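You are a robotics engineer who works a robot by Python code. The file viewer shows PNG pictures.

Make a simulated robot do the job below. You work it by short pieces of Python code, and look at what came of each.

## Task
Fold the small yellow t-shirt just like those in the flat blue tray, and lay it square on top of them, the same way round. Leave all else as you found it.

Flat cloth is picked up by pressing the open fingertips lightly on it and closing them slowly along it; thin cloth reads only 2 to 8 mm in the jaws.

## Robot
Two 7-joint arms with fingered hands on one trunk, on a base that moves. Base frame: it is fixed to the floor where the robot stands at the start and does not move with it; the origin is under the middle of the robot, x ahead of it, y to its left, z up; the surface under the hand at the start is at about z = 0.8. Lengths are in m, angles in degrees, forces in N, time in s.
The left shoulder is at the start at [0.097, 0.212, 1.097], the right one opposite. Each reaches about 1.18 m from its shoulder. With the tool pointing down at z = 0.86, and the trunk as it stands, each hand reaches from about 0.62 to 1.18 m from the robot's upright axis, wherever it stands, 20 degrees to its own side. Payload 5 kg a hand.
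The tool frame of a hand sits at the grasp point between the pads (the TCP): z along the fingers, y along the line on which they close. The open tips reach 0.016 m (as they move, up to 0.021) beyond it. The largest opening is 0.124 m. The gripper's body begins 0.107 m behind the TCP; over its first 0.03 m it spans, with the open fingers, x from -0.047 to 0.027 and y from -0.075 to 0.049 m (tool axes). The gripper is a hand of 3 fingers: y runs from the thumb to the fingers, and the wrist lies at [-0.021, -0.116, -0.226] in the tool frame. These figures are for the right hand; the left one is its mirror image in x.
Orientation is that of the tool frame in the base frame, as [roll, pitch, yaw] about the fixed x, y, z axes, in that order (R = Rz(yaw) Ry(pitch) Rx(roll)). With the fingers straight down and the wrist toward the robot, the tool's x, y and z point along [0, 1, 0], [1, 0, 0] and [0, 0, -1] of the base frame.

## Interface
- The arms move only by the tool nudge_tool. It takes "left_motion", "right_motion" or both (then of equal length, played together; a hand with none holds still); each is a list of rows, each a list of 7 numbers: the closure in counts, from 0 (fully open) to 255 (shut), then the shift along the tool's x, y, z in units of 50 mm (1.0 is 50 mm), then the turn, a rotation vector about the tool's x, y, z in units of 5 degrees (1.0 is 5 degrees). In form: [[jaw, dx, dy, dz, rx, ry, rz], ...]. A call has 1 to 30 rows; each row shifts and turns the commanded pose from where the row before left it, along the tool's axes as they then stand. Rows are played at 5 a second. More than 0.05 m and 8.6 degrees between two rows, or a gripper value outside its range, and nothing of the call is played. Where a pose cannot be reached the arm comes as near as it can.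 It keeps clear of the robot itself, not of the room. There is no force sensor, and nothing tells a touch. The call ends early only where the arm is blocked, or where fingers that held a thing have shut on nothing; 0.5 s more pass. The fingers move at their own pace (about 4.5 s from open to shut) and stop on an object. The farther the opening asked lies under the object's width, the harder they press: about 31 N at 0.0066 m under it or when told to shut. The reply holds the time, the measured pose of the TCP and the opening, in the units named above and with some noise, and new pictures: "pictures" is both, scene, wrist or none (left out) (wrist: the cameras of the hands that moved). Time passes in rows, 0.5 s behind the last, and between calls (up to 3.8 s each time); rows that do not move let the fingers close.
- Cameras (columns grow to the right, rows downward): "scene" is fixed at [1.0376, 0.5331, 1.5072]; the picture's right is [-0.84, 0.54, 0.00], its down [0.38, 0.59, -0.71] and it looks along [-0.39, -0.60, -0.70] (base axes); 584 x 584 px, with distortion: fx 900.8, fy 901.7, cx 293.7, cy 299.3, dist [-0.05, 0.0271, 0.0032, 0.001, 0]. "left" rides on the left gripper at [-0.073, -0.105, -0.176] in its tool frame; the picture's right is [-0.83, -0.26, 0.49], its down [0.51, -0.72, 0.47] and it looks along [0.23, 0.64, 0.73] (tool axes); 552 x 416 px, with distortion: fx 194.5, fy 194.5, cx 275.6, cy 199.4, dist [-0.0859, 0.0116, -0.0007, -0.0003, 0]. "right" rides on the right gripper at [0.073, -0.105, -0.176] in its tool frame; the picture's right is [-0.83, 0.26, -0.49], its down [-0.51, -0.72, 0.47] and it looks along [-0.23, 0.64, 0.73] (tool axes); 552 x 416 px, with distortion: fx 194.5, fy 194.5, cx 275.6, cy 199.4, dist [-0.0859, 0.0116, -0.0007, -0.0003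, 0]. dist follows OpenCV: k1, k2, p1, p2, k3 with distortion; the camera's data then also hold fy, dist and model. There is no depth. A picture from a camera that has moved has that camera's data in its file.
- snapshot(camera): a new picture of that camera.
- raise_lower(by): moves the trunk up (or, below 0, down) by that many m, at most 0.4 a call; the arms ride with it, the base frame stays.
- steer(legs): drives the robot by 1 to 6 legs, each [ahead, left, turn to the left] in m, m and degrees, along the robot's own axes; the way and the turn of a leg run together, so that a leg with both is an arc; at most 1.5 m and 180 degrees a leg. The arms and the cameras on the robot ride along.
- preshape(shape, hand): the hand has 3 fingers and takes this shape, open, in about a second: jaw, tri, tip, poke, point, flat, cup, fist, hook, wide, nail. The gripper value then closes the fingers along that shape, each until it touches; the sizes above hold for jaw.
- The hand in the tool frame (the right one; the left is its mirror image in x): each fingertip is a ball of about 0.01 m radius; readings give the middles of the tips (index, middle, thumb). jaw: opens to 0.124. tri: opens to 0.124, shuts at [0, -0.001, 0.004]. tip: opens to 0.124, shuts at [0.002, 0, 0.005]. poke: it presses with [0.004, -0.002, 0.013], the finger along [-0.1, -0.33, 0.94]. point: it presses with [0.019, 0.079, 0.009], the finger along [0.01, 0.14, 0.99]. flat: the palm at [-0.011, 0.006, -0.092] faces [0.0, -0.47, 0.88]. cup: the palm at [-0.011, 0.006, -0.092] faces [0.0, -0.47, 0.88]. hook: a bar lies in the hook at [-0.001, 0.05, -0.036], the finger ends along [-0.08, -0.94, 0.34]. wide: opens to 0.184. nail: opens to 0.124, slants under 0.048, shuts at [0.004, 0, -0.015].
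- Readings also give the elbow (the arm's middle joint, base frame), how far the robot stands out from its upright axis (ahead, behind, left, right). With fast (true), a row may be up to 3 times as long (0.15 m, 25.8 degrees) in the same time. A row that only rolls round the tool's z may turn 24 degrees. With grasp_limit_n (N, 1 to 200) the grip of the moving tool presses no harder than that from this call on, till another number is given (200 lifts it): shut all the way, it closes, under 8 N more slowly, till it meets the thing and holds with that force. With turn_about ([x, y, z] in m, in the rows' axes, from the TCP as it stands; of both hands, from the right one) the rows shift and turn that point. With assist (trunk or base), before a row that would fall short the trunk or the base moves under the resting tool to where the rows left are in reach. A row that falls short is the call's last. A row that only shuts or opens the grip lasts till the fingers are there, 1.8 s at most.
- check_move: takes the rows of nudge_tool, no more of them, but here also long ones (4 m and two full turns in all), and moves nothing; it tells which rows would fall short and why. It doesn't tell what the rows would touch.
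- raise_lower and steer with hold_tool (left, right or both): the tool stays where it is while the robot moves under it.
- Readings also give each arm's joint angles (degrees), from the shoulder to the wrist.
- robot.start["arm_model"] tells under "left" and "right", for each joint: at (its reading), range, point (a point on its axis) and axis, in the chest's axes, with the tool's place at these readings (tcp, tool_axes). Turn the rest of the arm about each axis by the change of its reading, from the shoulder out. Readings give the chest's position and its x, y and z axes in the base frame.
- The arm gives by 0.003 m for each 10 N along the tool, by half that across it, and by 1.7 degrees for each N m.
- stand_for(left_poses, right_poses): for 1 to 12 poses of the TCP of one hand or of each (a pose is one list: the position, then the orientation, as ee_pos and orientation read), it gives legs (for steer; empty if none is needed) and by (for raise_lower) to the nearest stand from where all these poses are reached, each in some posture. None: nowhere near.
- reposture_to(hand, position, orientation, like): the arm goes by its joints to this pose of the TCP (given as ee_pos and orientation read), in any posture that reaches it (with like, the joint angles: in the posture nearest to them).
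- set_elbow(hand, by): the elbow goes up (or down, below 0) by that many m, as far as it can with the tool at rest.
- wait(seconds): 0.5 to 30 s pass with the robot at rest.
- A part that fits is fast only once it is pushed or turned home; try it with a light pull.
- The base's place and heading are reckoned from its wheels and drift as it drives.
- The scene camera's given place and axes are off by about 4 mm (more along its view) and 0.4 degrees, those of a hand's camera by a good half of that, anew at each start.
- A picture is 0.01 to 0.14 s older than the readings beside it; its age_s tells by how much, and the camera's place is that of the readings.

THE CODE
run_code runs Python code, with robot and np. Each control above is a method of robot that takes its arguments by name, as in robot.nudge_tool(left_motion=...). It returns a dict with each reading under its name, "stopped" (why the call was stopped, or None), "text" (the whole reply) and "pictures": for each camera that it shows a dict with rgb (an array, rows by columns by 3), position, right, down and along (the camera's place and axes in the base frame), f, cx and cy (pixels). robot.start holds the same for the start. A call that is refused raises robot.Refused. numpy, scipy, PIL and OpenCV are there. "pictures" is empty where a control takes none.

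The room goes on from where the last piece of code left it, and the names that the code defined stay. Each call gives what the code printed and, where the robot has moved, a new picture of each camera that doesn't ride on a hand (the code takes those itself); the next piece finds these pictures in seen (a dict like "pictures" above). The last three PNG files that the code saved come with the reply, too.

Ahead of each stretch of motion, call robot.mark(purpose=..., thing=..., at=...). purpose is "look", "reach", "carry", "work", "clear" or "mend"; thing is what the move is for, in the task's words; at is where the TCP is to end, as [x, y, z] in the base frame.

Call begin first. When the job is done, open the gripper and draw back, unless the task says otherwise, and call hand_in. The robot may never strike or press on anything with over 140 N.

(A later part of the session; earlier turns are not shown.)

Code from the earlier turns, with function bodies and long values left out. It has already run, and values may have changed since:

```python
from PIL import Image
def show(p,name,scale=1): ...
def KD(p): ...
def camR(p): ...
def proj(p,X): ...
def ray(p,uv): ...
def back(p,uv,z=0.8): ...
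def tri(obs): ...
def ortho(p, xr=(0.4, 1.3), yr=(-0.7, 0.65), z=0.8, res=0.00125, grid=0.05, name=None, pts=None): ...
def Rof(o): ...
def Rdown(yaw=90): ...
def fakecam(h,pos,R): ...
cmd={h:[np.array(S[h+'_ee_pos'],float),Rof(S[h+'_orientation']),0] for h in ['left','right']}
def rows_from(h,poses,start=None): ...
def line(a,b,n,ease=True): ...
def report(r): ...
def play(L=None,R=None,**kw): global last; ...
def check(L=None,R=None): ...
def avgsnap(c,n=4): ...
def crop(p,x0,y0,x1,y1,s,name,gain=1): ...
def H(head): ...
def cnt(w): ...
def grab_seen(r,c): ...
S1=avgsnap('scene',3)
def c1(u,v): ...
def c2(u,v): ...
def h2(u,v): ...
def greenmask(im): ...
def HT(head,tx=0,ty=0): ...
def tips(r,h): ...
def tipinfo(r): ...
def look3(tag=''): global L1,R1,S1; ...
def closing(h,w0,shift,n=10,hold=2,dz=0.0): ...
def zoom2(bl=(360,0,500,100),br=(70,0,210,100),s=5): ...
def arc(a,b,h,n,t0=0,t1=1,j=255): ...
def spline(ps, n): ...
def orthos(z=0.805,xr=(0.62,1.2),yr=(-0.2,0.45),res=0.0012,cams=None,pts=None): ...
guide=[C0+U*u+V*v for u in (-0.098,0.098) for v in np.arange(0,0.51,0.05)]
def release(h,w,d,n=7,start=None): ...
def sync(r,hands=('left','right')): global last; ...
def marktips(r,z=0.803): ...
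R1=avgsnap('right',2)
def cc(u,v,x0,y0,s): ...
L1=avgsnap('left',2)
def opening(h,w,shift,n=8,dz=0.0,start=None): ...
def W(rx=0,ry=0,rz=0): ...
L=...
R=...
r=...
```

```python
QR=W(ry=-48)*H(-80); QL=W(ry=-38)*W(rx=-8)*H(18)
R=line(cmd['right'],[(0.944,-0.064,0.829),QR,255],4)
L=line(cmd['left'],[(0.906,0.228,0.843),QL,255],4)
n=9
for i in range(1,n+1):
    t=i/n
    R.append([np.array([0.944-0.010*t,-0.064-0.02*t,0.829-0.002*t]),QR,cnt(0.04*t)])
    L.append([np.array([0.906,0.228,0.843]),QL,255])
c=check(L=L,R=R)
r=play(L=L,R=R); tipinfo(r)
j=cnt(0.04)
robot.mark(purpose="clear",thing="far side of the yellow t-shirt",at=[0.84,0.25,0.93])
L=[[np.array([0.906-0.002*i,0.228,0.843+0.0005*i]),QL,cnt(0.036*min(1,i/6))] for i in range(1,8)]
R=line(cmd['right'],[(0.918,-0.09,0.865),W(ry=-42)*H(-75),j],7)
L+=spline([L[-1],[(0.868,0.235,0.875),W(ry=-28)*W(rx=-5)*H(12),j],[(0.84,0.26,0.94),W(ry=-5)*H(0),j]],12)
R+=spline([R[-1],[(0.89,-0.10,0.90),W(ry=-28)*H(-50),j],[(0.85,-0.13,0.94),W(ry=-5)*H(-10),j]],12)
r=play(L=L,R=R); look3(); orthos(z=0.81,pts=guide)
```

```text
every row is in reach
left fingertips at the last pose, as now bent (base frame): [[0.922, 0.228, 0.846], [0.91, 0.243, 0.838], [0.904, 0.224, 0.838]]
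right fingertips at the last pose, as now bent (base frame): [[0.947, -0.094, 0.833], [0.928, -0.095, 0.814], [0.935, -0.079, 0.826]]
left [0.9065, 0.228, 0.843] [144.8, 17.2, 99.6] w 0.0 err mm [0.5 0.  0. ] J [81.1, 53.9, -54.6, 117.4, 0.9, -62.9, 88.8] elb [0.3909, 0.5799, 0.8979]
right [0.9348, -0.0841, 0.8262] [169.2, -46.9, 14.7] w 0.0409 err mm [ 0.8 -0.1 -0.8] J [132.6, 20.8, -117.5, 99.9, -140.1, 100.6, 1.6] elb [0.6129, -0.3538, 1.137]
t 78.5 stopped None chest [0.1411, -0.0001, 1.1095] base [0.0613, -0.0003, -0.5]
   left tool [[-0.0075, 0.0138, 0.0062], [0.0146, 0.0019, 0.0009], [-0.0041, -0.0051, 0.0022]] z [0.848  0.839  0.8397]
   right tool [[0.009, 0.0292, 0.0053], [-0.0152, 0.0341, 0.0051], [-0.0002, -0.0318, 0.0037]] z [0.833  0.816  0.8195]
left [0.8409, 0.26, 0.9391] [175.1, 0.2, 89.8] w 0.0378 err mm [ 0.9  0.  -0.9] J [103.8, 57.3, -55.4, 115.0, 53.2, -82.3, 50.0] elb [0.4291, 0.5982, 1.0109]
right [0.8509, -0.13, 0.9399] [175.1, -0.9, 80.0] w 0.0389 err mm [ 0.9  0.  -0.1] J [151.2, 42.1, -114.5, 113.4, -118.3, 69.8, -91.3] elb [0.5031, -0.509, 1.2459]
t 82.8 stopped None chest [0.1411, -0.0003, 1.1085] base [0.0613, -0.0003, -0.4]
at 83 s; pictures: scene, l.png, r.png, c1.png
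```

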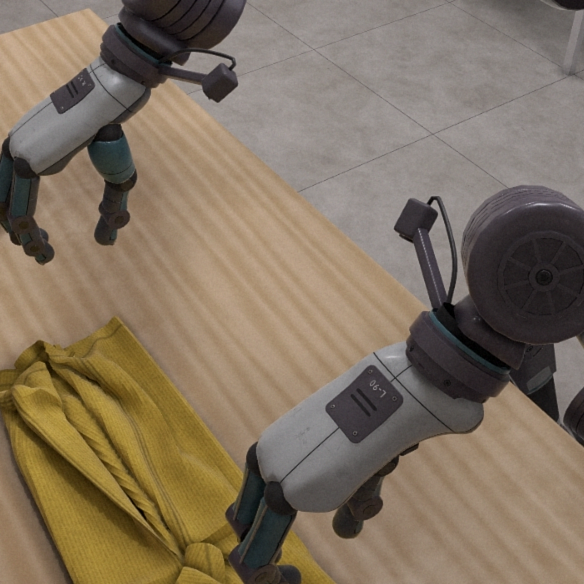

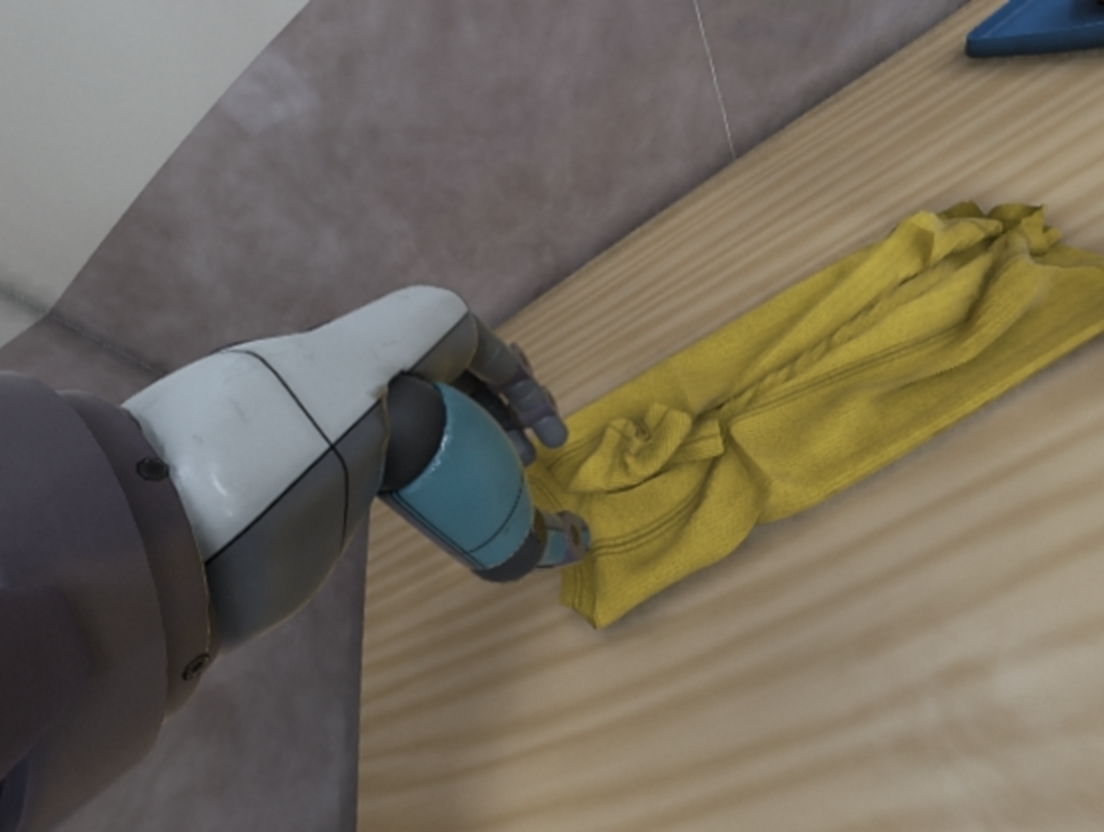

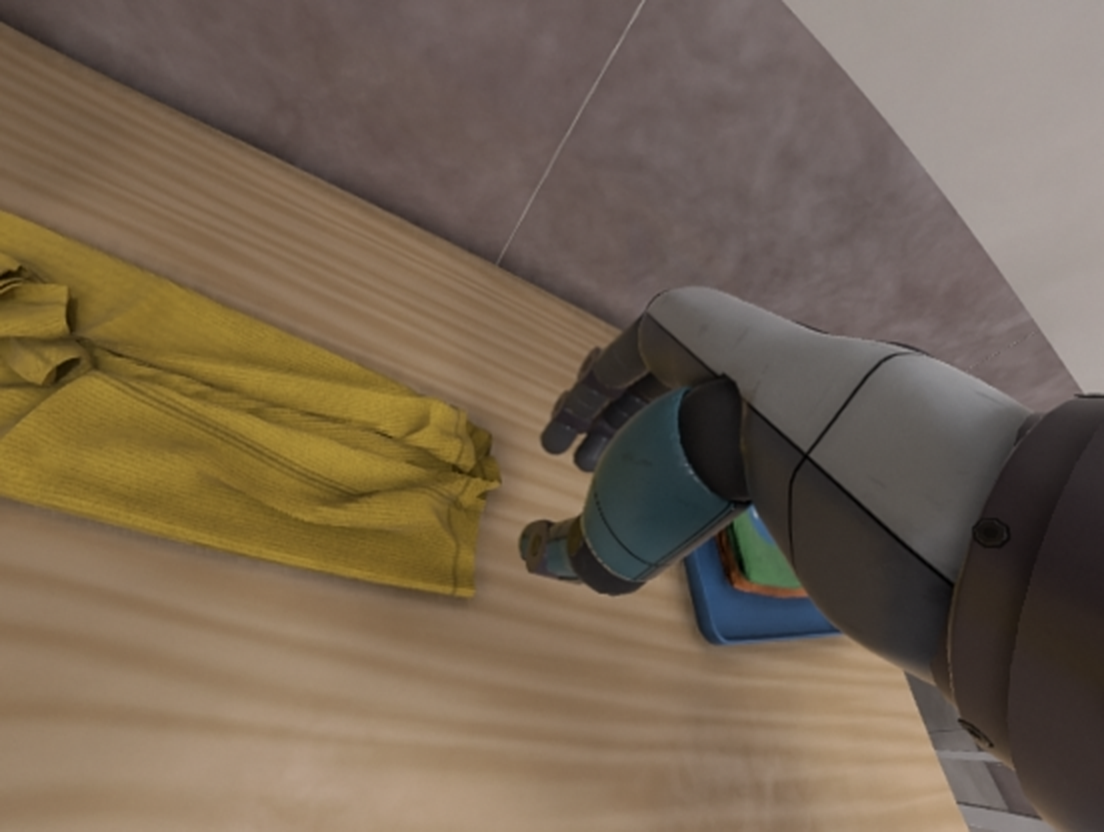

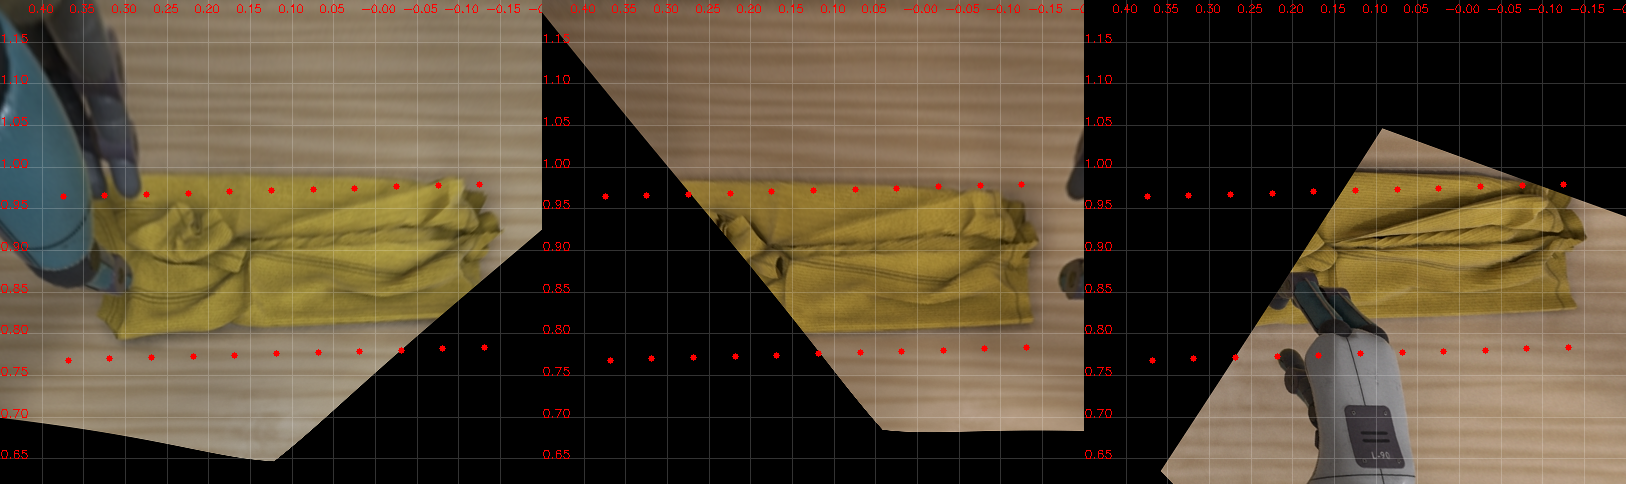

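```python
L1=avgsnap('left',5);R1=avgsnap('right',5);S1=avgsnap('scene',4)
crop(S1,0,300,350,584,4,'c1.png',1.3)
crop(L1,250,80,552,330,5,'c2.png',1.5)
crop(R1,0,90,280,320,5,'c3.png',1.5)
```

```text
at 83 s; pictures: c1.png, c2.png, c3.png
```

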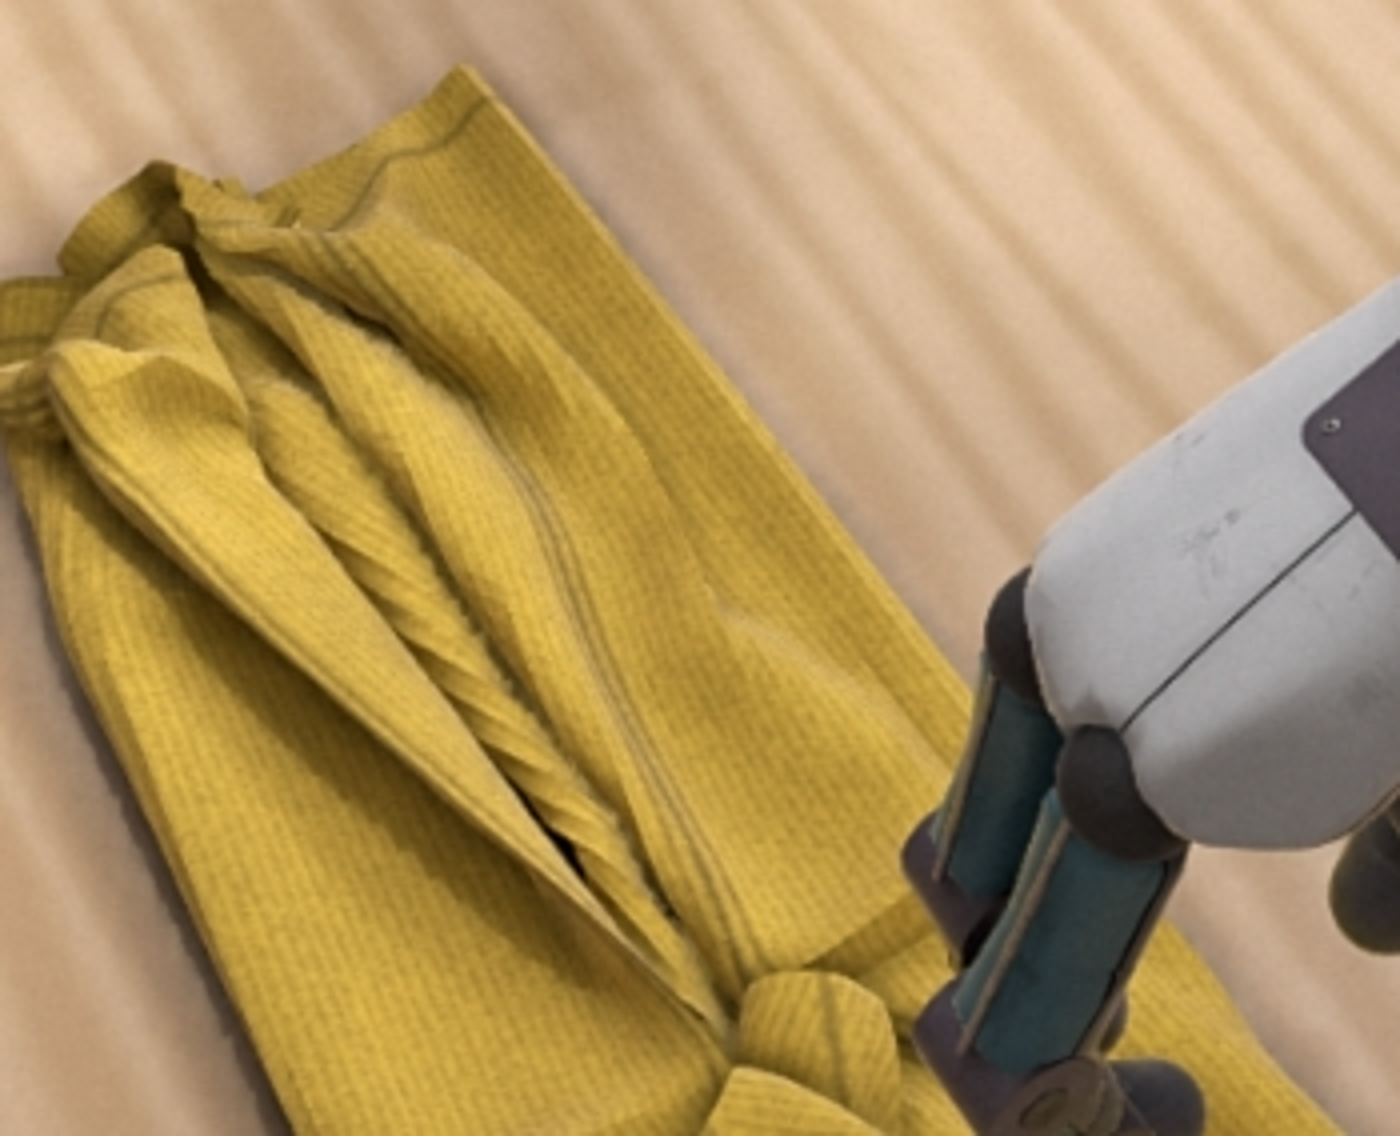

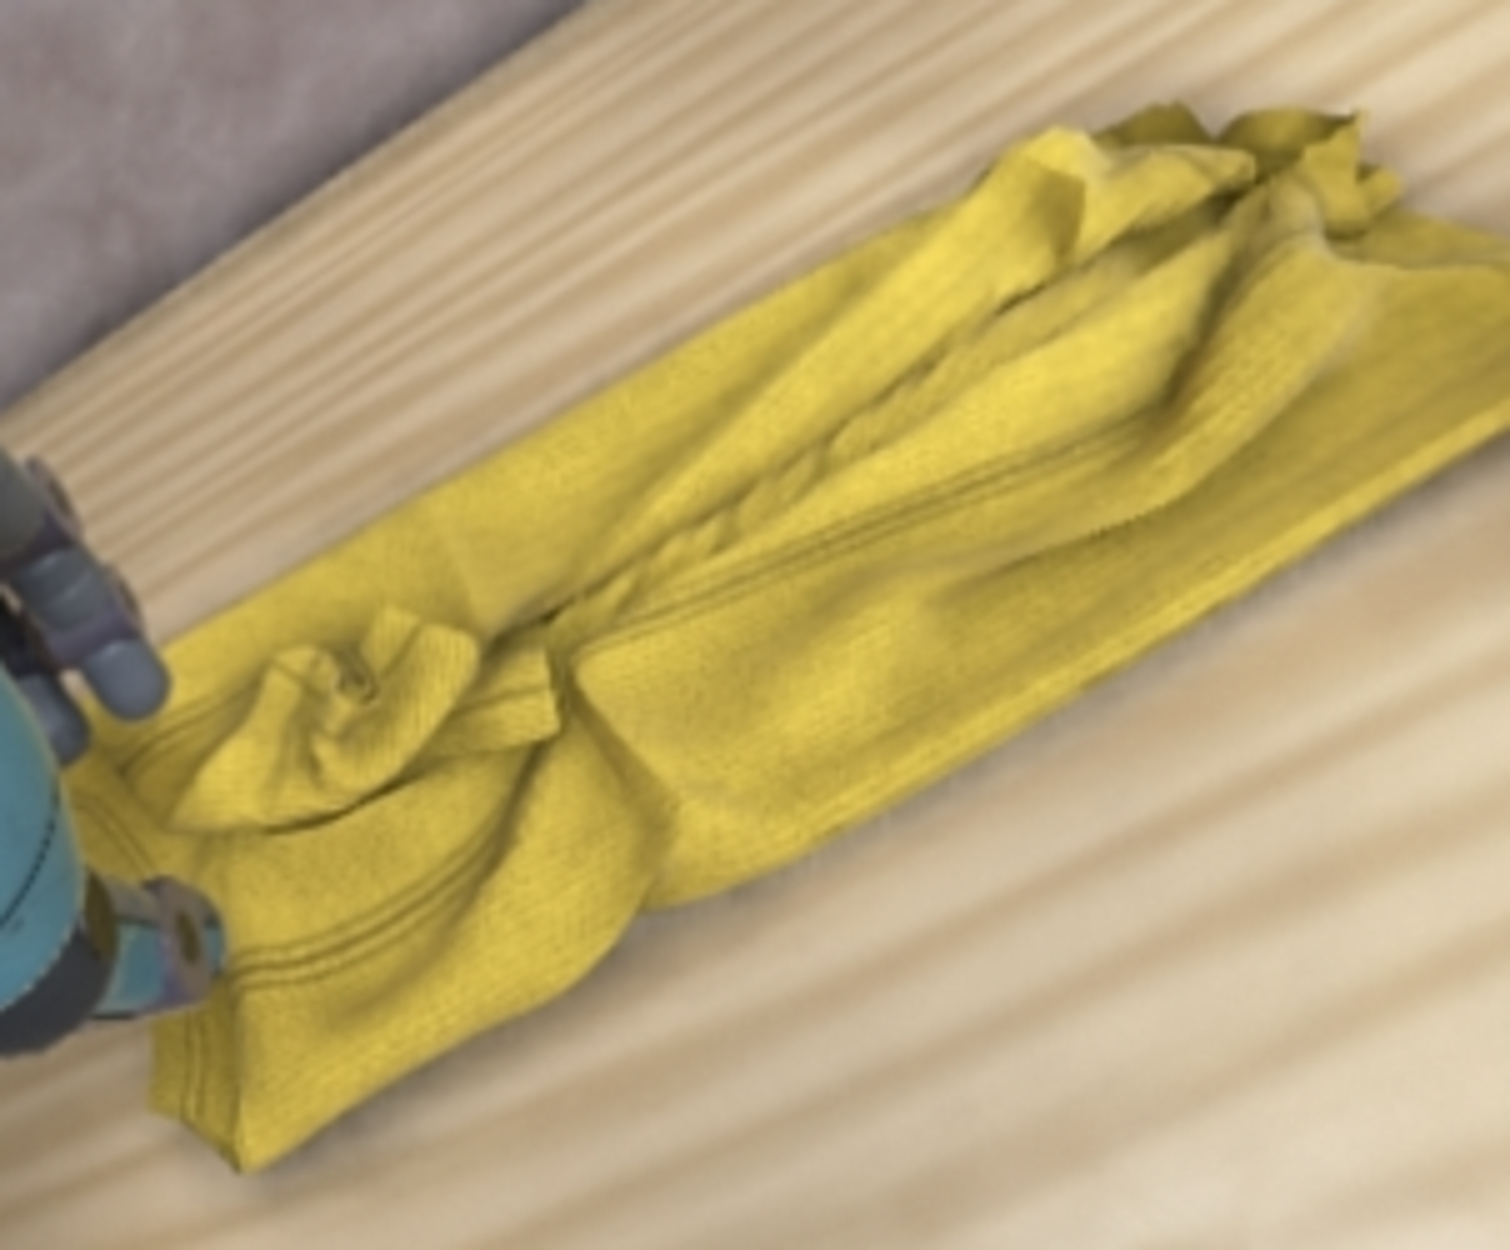

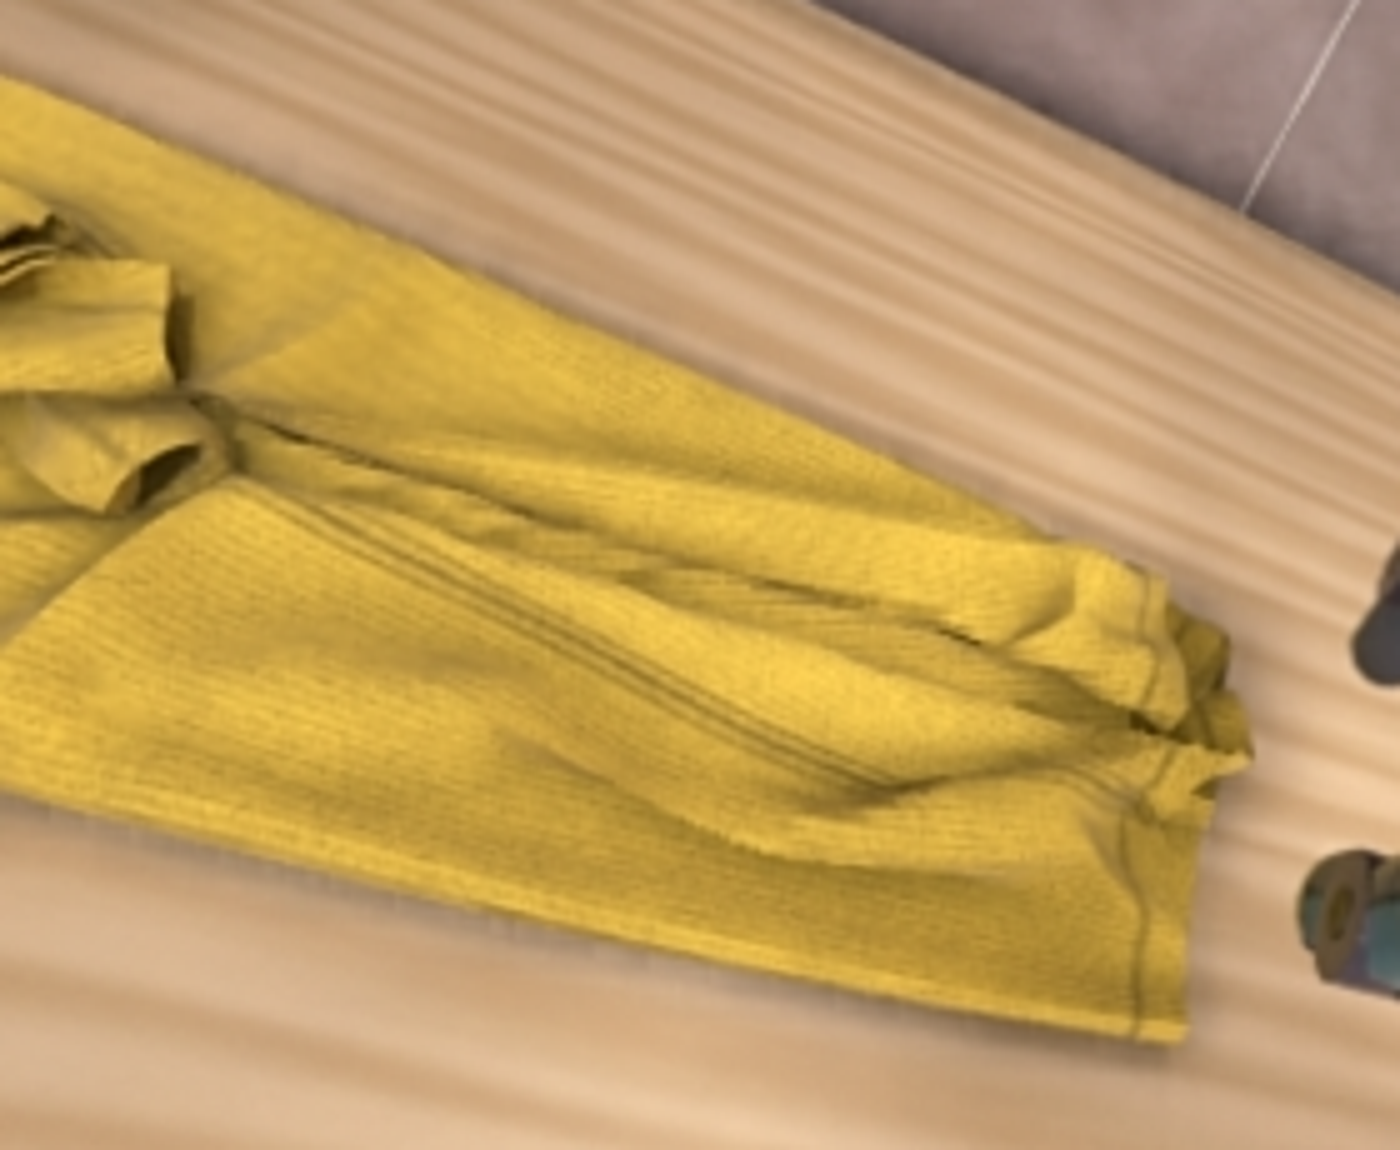

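```python
Lc=lambda u,v:cc(u,v,250,80,5); Rc=lambda u,v:cc(u,v,0,90,5); Sc=lambda u,v:cc(u,v,0,300,4)
print('farcuff lo corner',tri([(L1,Lc(387,607)),(R1,Rc(168,264))]))
print('farcuff fold',tri([(L1,Lc(474,640)),(R1,Rc(170,350)),(S1,Sc(735,1068))]))
print('nearcuff lo',tri([(L1,Lc(557,735)),(R1,Rc(108,512))]))
print('nearpit',tri([(L1,Lc(570,660)),(R1,Rc(235,478)),(S1,Sc(760,975))]))
print('farhem top',tri([(L1,Lc(1060,128)),(R1,Rc(1085,548)),(S1,Sc(62,345))]))
print('farhem tip',tri([(L1,Lc(1255,160)),(R1,Rc(1180,725)),(S1,Sc(172,247))]))
print('roll end',tri([(L1,Lc(1362,112)),(R1,Rc(1254,755)),(S1,Sc(172,165))]))
print('near hem corner',tri([(R1,Rc(1188,1035)),(S1,Sc(466,66))]))
print('far hem bottom',tri([(L1,Lc(1175,102)),(R1,Rc(1228,635))]))
print('near shoulder',back(L1,Lc(245,1170),0.805),'neck',back(L1,Lc(152,1105),0.805))
a=ortho(L1,xr=(0.76,1.03),yr=(-0.2,0.4),z=0.815,res=0.0005); b=ortho(R1,xr=(0.76,1.03),yr=(-0.2,0.4),z=0.815,res=0.0005)
Image.fromarray(np.clip(np.vstack([a,b])*1.4,0,255).astype(np.uint8)).save('c1.png')
```

```text
farcuff lo corner (array([0.929 , 0.191 , 0.8341]), [array([0.9, 1.1]), array([ 0.6, -1.7])])
farcuff fold (array([0.9087, 0.1733, 0.8273]), [array([-0.7, -0.3]), array([ 3.8, -0.4]), array([ 4.8, -0.4])])
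nearcuff lo (array([0.869 , 0.166 , 0.8119]), [array([1.1, 1.3]), array([ 0.9, -2. ])])
nearpit (array([0.8912, 0.1493, 0.8121]), [array([0.8, 0.6]), array([ 3.7, -2.5]), array([4.7, 0.2])])
farhem top (array([ 0.9559, -0.0706,  0.8407]), [array([-2. ,  1.2]), array([ 5.1, -2.1]), array([8.2, 2.1])])
farhem tip (array([ 0.9211, -0.1183,  0.8112]), [array([2.2, 2.3]), array([ 1.8, -3.4]), array([2. , 0.6])])
roll end (array([ 0.913 , -0.1428,  0.8169]), [array([2.4, 2. ]), array([ 0.2, -2.3]), array([-0.5, -0.6])])
near hem corner (array([ 0.8236, -0.1483,  0.7957]), [array([ 2.6, -2.1]), array([4.3, 1.5])])
far hem bottom (array([ 0.9574, -0.1257,  0.8152]), [array([1.4, 1.3]), array([ 0.4, -1.6])])
near shoulder [[0.7951 0.3101 0.805 ]] neck [[0.824  0.3353 0.805 ]]
at 83 s; pictures: c1.png
```

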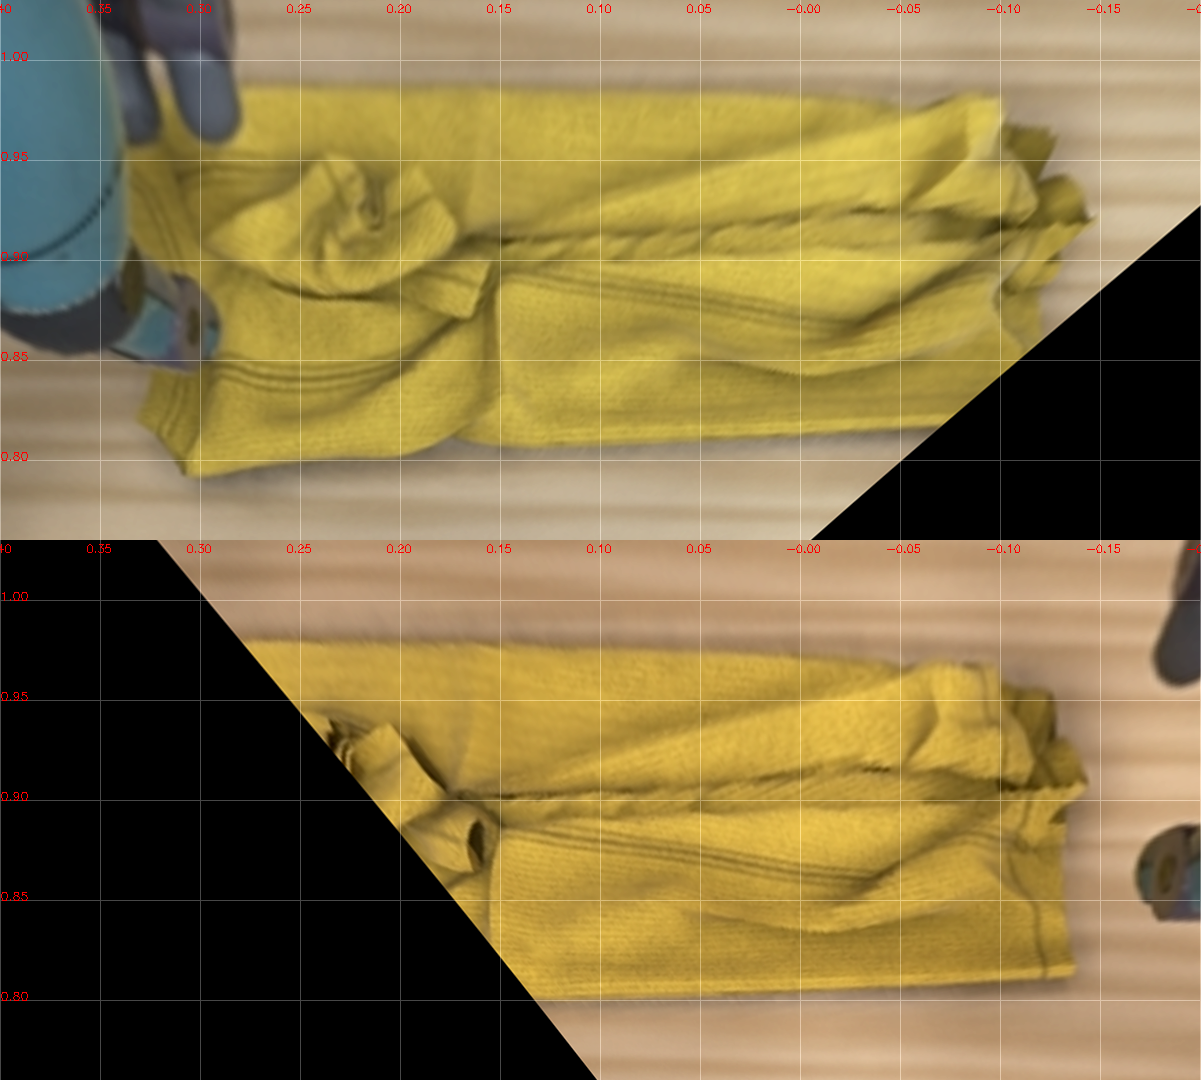

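```python
def tcp_for(tip,Q,local): return np.array(tip)-Q.apply(local)
Q=HT(0,15); j=cnt(0.06); loc=np.array([0.004,0.04,0.005])
pts=[(0.955,0.228,0.885),(0.968,0.217,0.845),(0.962,0.215,0.827),(0.925,0.215,0.829),(0.895,0.215,0.831),(0.868,0.215,0.826)]
way=[[tcp_for(p,Q,loc),Q,j] for p in pts]
L=spline([cmd['left']]+way[:3],10)+spline(way[2:],10)
L+=spline([L[-1],[tcp_for((0.866,0.215,0.86),Q,loc),HT(-4,12),j],[(0.835,0.20,0.93),HT(-20,0),j]],7)
r=check(L=L)
if r['text'].startswith('every row'):
    robot.mark(purpose="work",thing="smooth the far sleeve of the yellow t-shirt flat",at=[0.83,0.215,0.84])
    r=play(L=L); look3(); orthos(z=0.815,pts=guide); crop(L1,250,80,552,330,4,'c2.png',1.5)
```

```text
every row is in reach
left fingertips at the last pose, as now bent (base frame): [[0.861, 0.181, 0.924], [0.869, 0.204, 0.924], [0.807, 0.21, 0.925]]
left [0.8355, 0.2001, 0.9295] [-179.9, 0.0, 70.1] w 0.0571 err mm [ 0.5  0.1 -0.5] J [104.3, 52.4, -55.3, 111.0, 63.9, -79.4, 32.0] elb [0.4601, 0.572, 1.0031]
right [0.8508, -0.1298, 0.9398] [175.2, -0.9, 79.9] w 0.0389 err mm [ 0.8  0.2 -0.2] J [151.0, 42.1, -114.5, 113.4, -118.4, 69.8, -91.1] elb [0.503, -0.5092, 1.2471]
t 88.6 stopped None chest [0.1407, 0.0001, 1.11] base [0.0613, -0.0002, -0.4]
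at 89 s; pictures: scene, r.png, c1.png, c2.png
```

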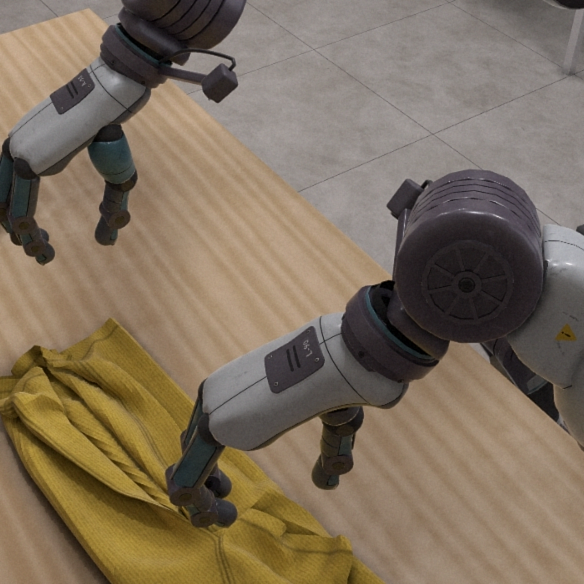

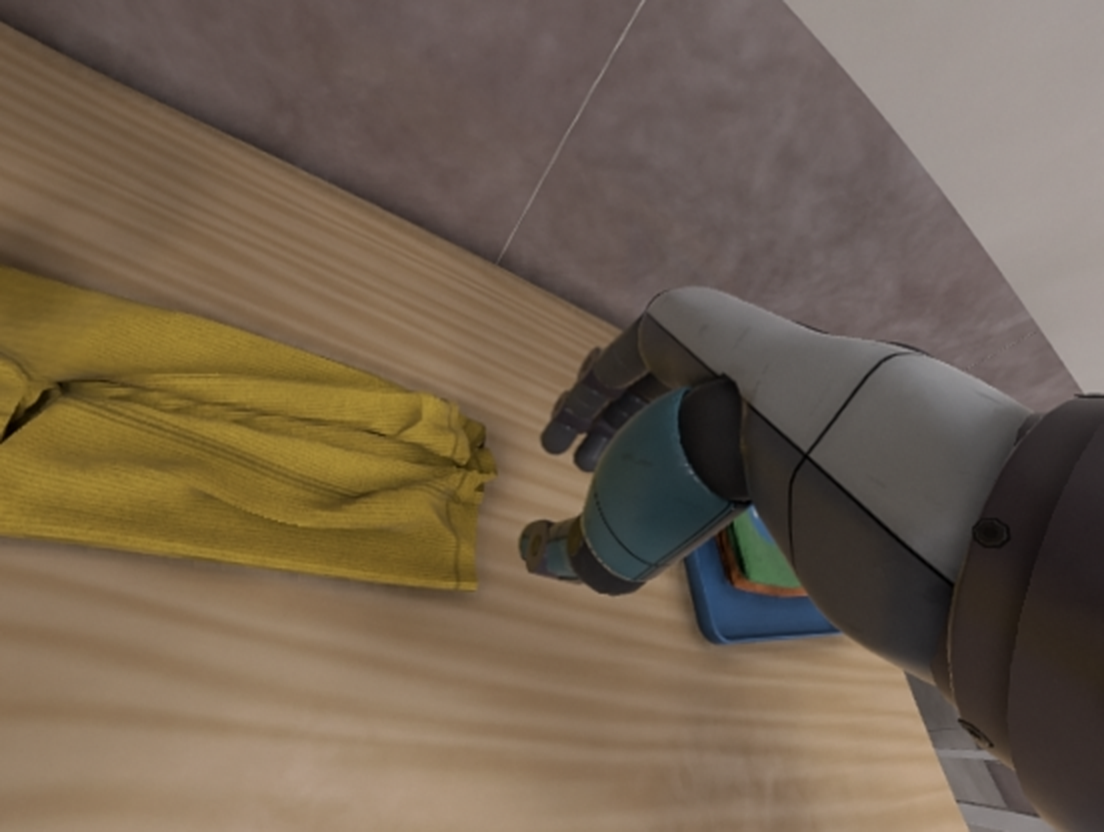

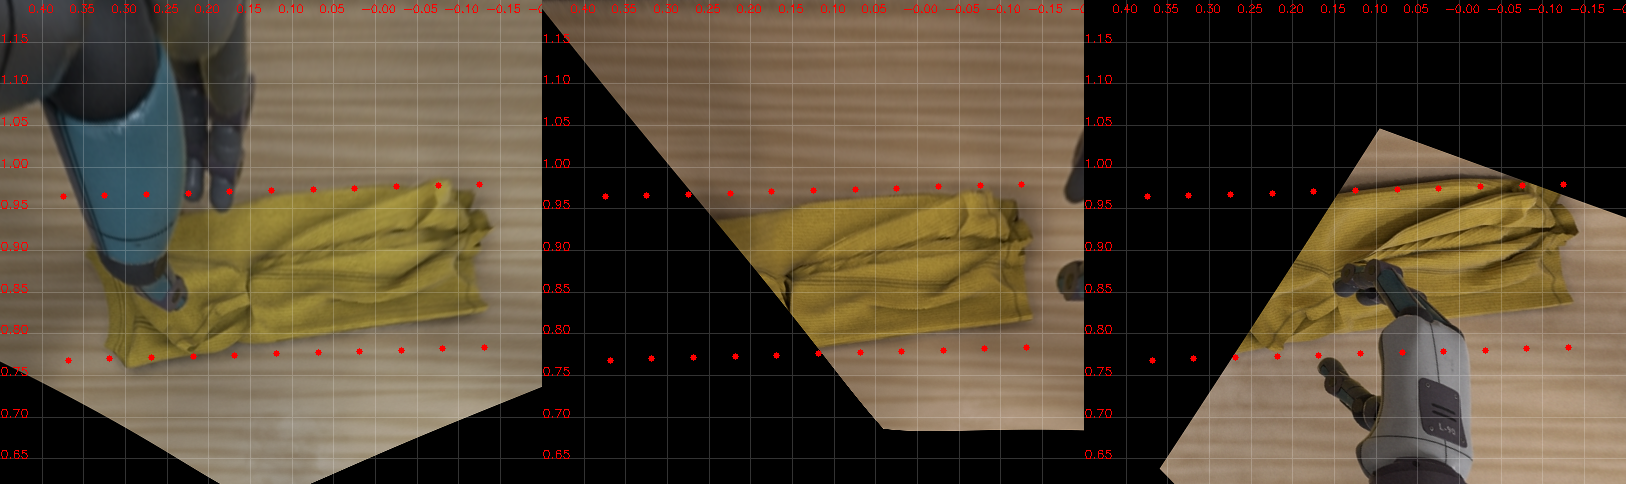

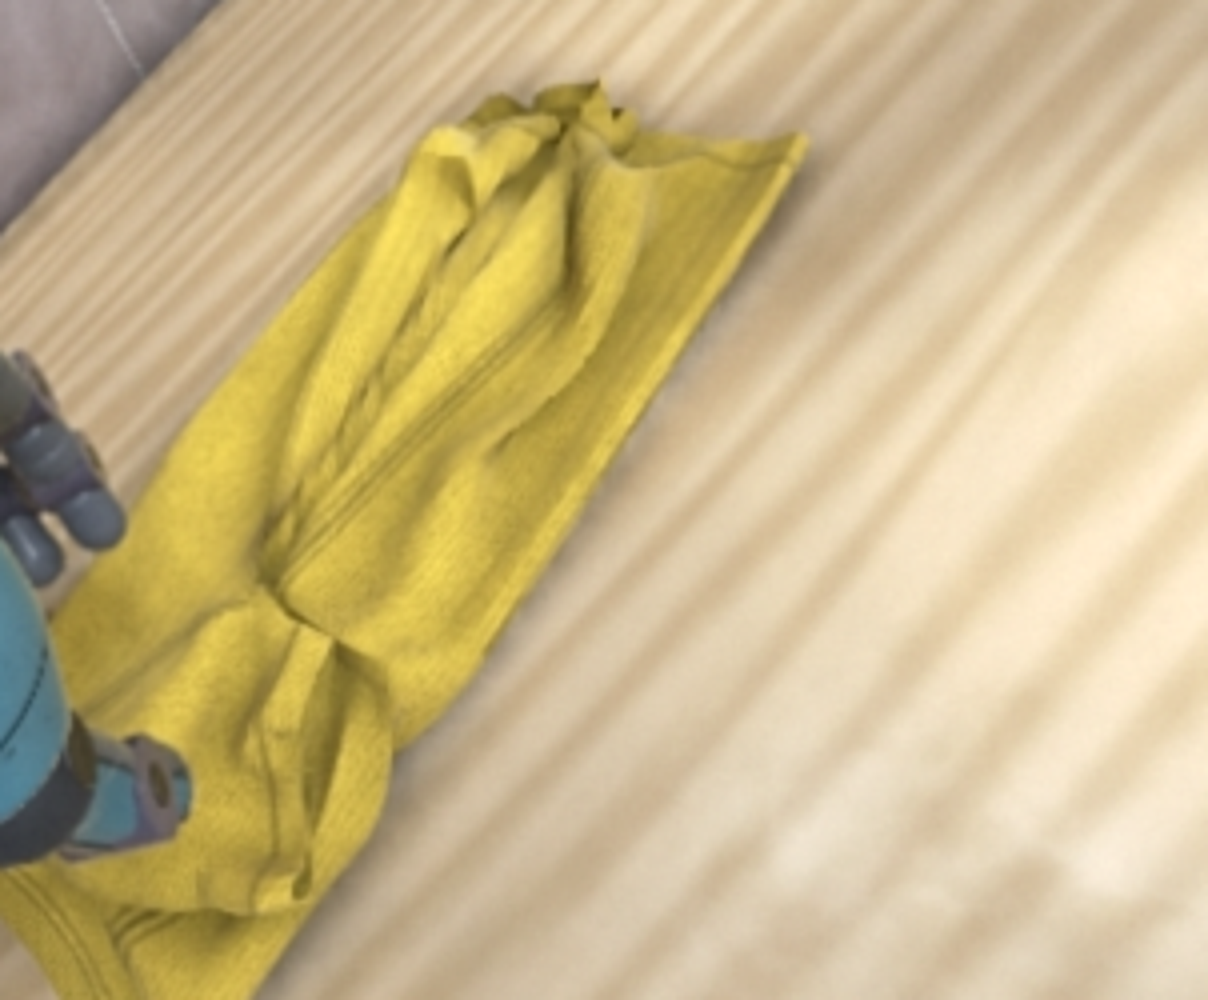

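```python
jl=cnt(0.055); jr=cnt(0.044)
L=spline([cmd['left'],[(0.93,0.04,0.925),HT(-58,-1),jl],[(0.958,-0.085,0.868),HT(-85,-1),jl]],14)
R=spline([cmd['right'],[(0.846,-0.118,0.905),HT(28,-1),jr],[(0.848,-0.106,0.85),HT(55,-2),jr]],14)
r=check(L=L+[[(0.958,-0.085,0.815),HT(-85),jl],[(0.96,0.14,1.03),W(rx=-15)*HT(-75),jl],[(0.92,0.38,0.85),W(rx=-25)*HT(-70),jl]],R=R+[[(0.848,-0.106,0.815),HT(55,-2),jr],[(0.80,0.12,1.03),HT(60),jr],[(0.76,0.36,0.85),HT(70),jr]])
if r['text'].startswith('every row'):
    robot.mark(purpose="reach",thing="the two hem corners of the yellow t-shirt",at=[0.958,-0.085,0.817])
    r=play(L=L,R=R); look3(); marktips(r,0.808)
```

```text
right hand would fall short: row 12, 13, 14, 15, 16 (row 12: joint 7 at its end (1 is at the shoulder); short by 0.004 m and 2.0 degrees; the last pose is in reach with the trunk moved by 0.1 m; with assist the robot looks for a place from which the rows are in reach)
left fingertips at the last pose, as now bent (base frame): [[0.926, 0.342, 0.861], [0.95, 0.349, 0.858], [0.907, 0.412, 0.83]]
right fingertips at the last pose, as now bent (base frame): [[0.762, 0.39, 0.844], [0.785, 0.383, 0.844], [0.75, 0.33, 0.846]]
at 89 s; pictures: scene
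```

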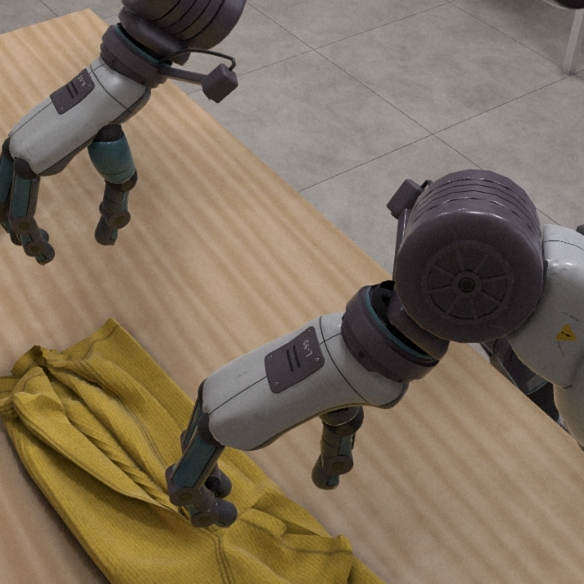

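```python
jl=cnt(0.055); jr=cnt(0.042)
L=spline([cmd['left'],[(0.935,0.04,0.925),HT(-58,-1),jl],[(0.96,-0.085,0.868),HT(-85,-1),jl]],14)
R=spline([cmd['right'],[(0.842,-0.118,0.905),HT(24,-1),jr],[(0.842,-0.108,0.85),HT(43,-2),jr]],14)
r=check(L=L+[[(0.96,-0.085,0.815),HT(-85),jl],[(0.96,0.14,1.03),W(rx=-15)*HT(-75),jl],[(0.92,0.38,0.85),W(rx=-25)*HT(-70),jl]],R=R+[[(0.842,-0.108,0.815),HT(43,-2),jr],[(0.80,0.12,1.03),HT(45),jr],[(0.76,0.36,0.85),HT(50),jr]])
if r['text'].startswith('every row'):
    robot.mark(purpose="reach",thing="the two hem corners of the yellow t-shirt",at=[0.958,-0.085,0.817])
    r=play(L=L,R=R); look3(); marktips(r,0.808)
```

```text
every row is in reach
left fingertips at the last pose, as now bent (base frame): [[0.926, 0.342, 0.861], [0.95, 0.348, 0.858], [0.907, 0.412, 0.83]]
right fingertips at the last pose, as now bent (base frame): [[0.772, 0.388, 0.845], [0.791, 0.373, 0.845], [0.74, 0.336, 0.846]]
left [0.9618, -0.0848, 0.8661] [179.2, 0.3, 5.3] w 0.0552 err mm [ 1.8  0.2 -1.9] J [110.3, 12.5, -58.7, 59.7, 88.9, -78.1, -44.4] elb [0.6201, 0.284, 0.9911]
right [0.8427, -0.1089, 0.8493] [178.3, 0.1, 132.8] w 0.0403 err mm [ 0.7 -0.9 -0.7] J [142.0, 47.0, -114.8, 106.2, -95.9, 37.7, -159.4] elb [0.496, -0.5401, 1.182]
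t 91.9 stopped None chest [0.1413, -0.0003, 1.1092] base [0.0613, -0.0003, -0.4]
at 92 s; pictures: scene, l.png, r.png, c1.png
```

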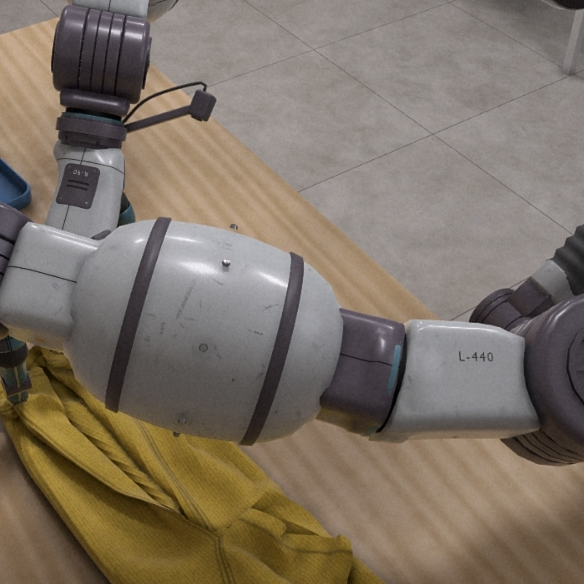

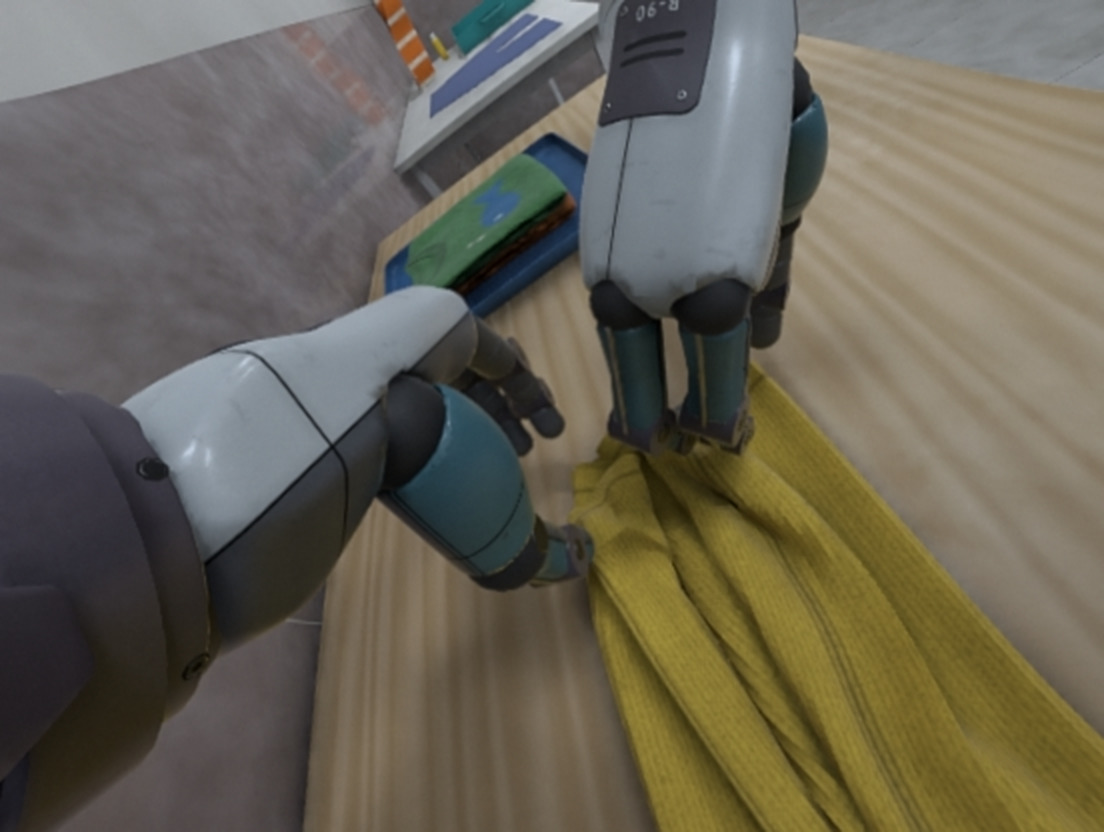

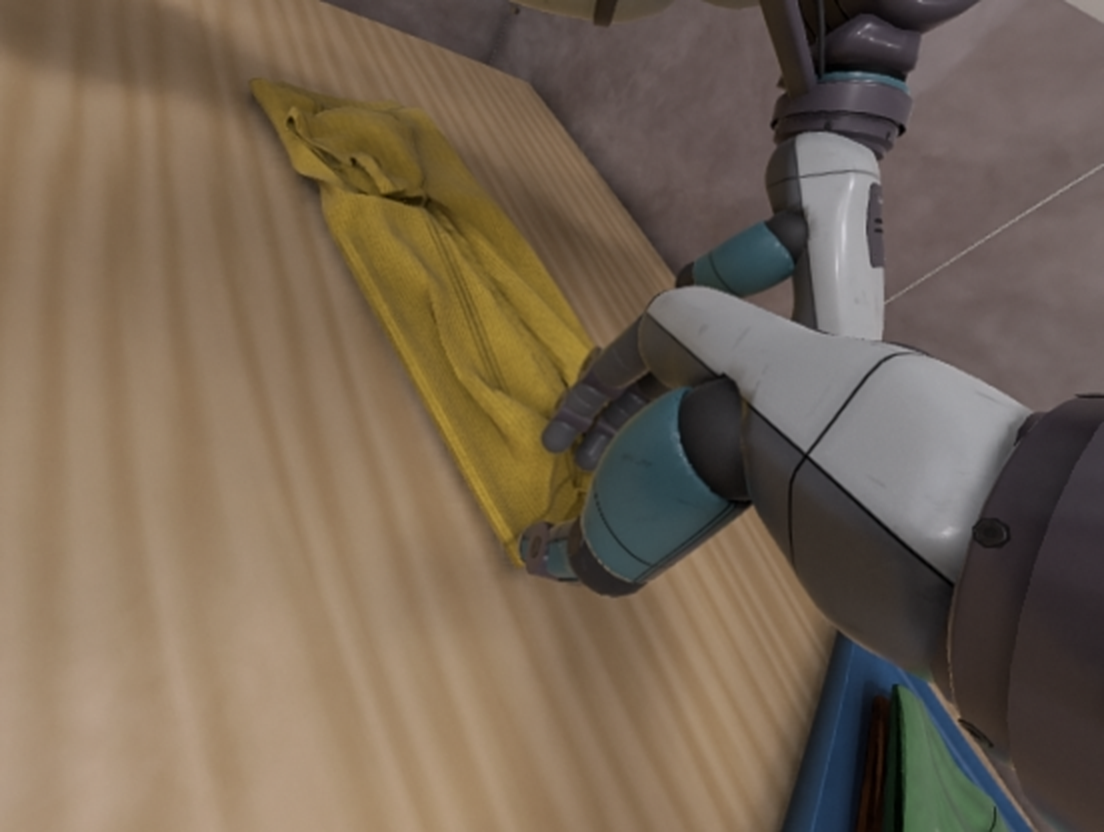

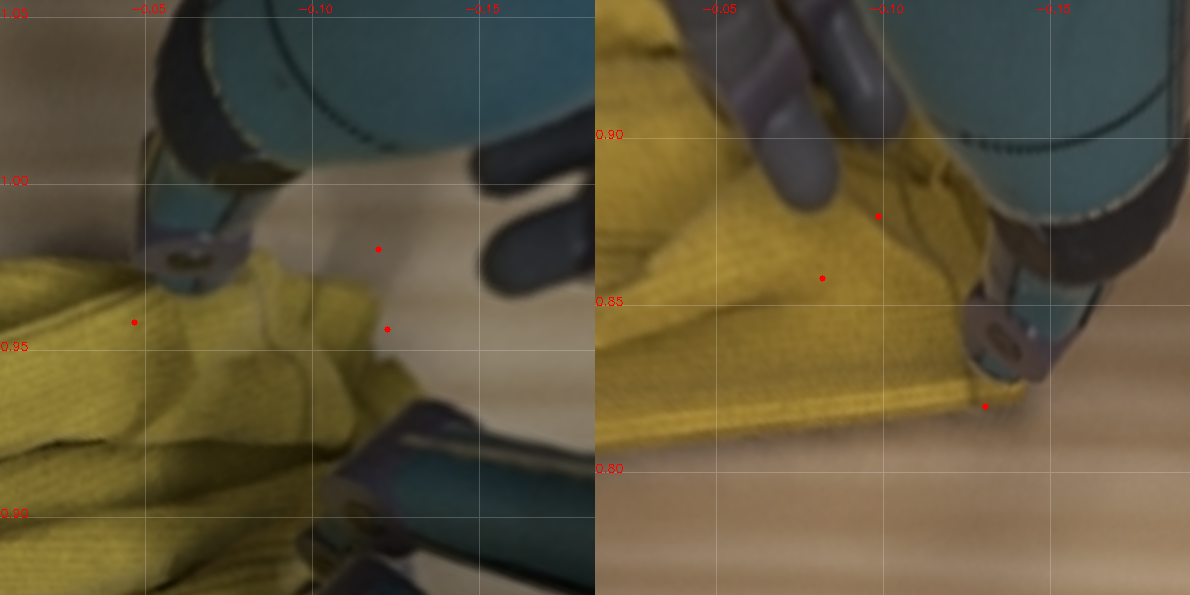

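```python
r=play(L=spline([cmd['left'],[(0.953,-0.085,0.845),HT(-85,-1),jl],[(0.952,-0.085,0.8155),HT(-85,-1),jl]],7),R=spline([cmd['right'],[(0.844,-0.111,0.835),HT(43,-2),jr],[(0.844,-0.111,0.8138),HT(43,-2),jr]],7)); tipinfo(r)
lag={h:r[h+'_ee_pos'][2]-cmd[h][0][2] for h in cmd}; print(lag)
if all(0.0025<v<0.007 for v in lag.values()):
    r=play(L=closing('left',0.055,-0.018,n=12,dz=0.0),R=closing('right',0.042,0.014,n=12,dz=0.0)); tipinfo(r)
look3()
```

```text
left [0.9524, -0.0847, 0.8195] [179.6, 0.1, 4.8] w 0.0554 err mm [0.4 0.3 4. ] J [107.4, 13.4, -60.2, 61.3, 88.1, -75.5, -45.5] elb [0.6129, 0.2908, 0.9661]
right [0.8435, -0.1112, 0.8165] [178.3, 0.2, 132.8] w 0.0403 err mm [-0.5 -0.2  2.7] J [140.1, 46.4, -116.5, 105.4, -98.6, 35.1, -158.2] elb [0.5021, -0.5369, 1.169]
t 93.7 stopped None chest [0.1395, -0.0001, 1.1087] base [0.0613, -0.0003, -0.5]
   left tool [[-0.009, 0.037, 0.0052], [0.0153, 0.0366, 0.0049], [0.0008, -0.0389, 0.0028]] z [0.8146 0.8148 0.8164]
   right tool [[0.0094, 0.0296, 0.0047], [-0.0155, 0.032, 0.0045], [0.0001, -0.0302, 0.0034]] z [0.8126 0.813  0.8122]
{'left': np.float64(0.0040000000000000036), 'right': np.float64(0.0027000000000000357)}
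left [0.9516, -0.068, 0.8183] [179.0, 0.1, 4.9] w 0.0123 err mm [ 1.2 -0.9  2.8] J [106.6, 15.1, -59.3, 62.8, 88.5, -75.8, -45.9] elb [0.609, 0.306, 0.9608]
right [0.8546, -0.102, 0.8151] [178.2, 0.2, 132.8] w 0.0039 err mm [ 0.4 -0.5  1.3] J [139.5, 44.9, -116.0, 103.8, -98.1, 34.9, -158.4] elb [0.5112, -0.5281, 1.168]
t 97.2 stopped None chest [0.1406, -0.0002, 1.1083] base [0.0613, -0.0002, -0.4]
   left tool [[-0.0085, 0.0166, 0.0035], [0.0139, 0.0147, 0.0037], [-0.0009, -0.0082, 0.0008]] z [0.8151 0.8148 0.8174]
   right tool [[0.0026, 0.0111, 0.0037], [-0.0149, 0.0069, 0.0018], [-0.0025, -0.0076, 0.0023]] z [0.8117 0.8136 0.8126]
at 97 s; pictures: scene, l.png, r.png
```

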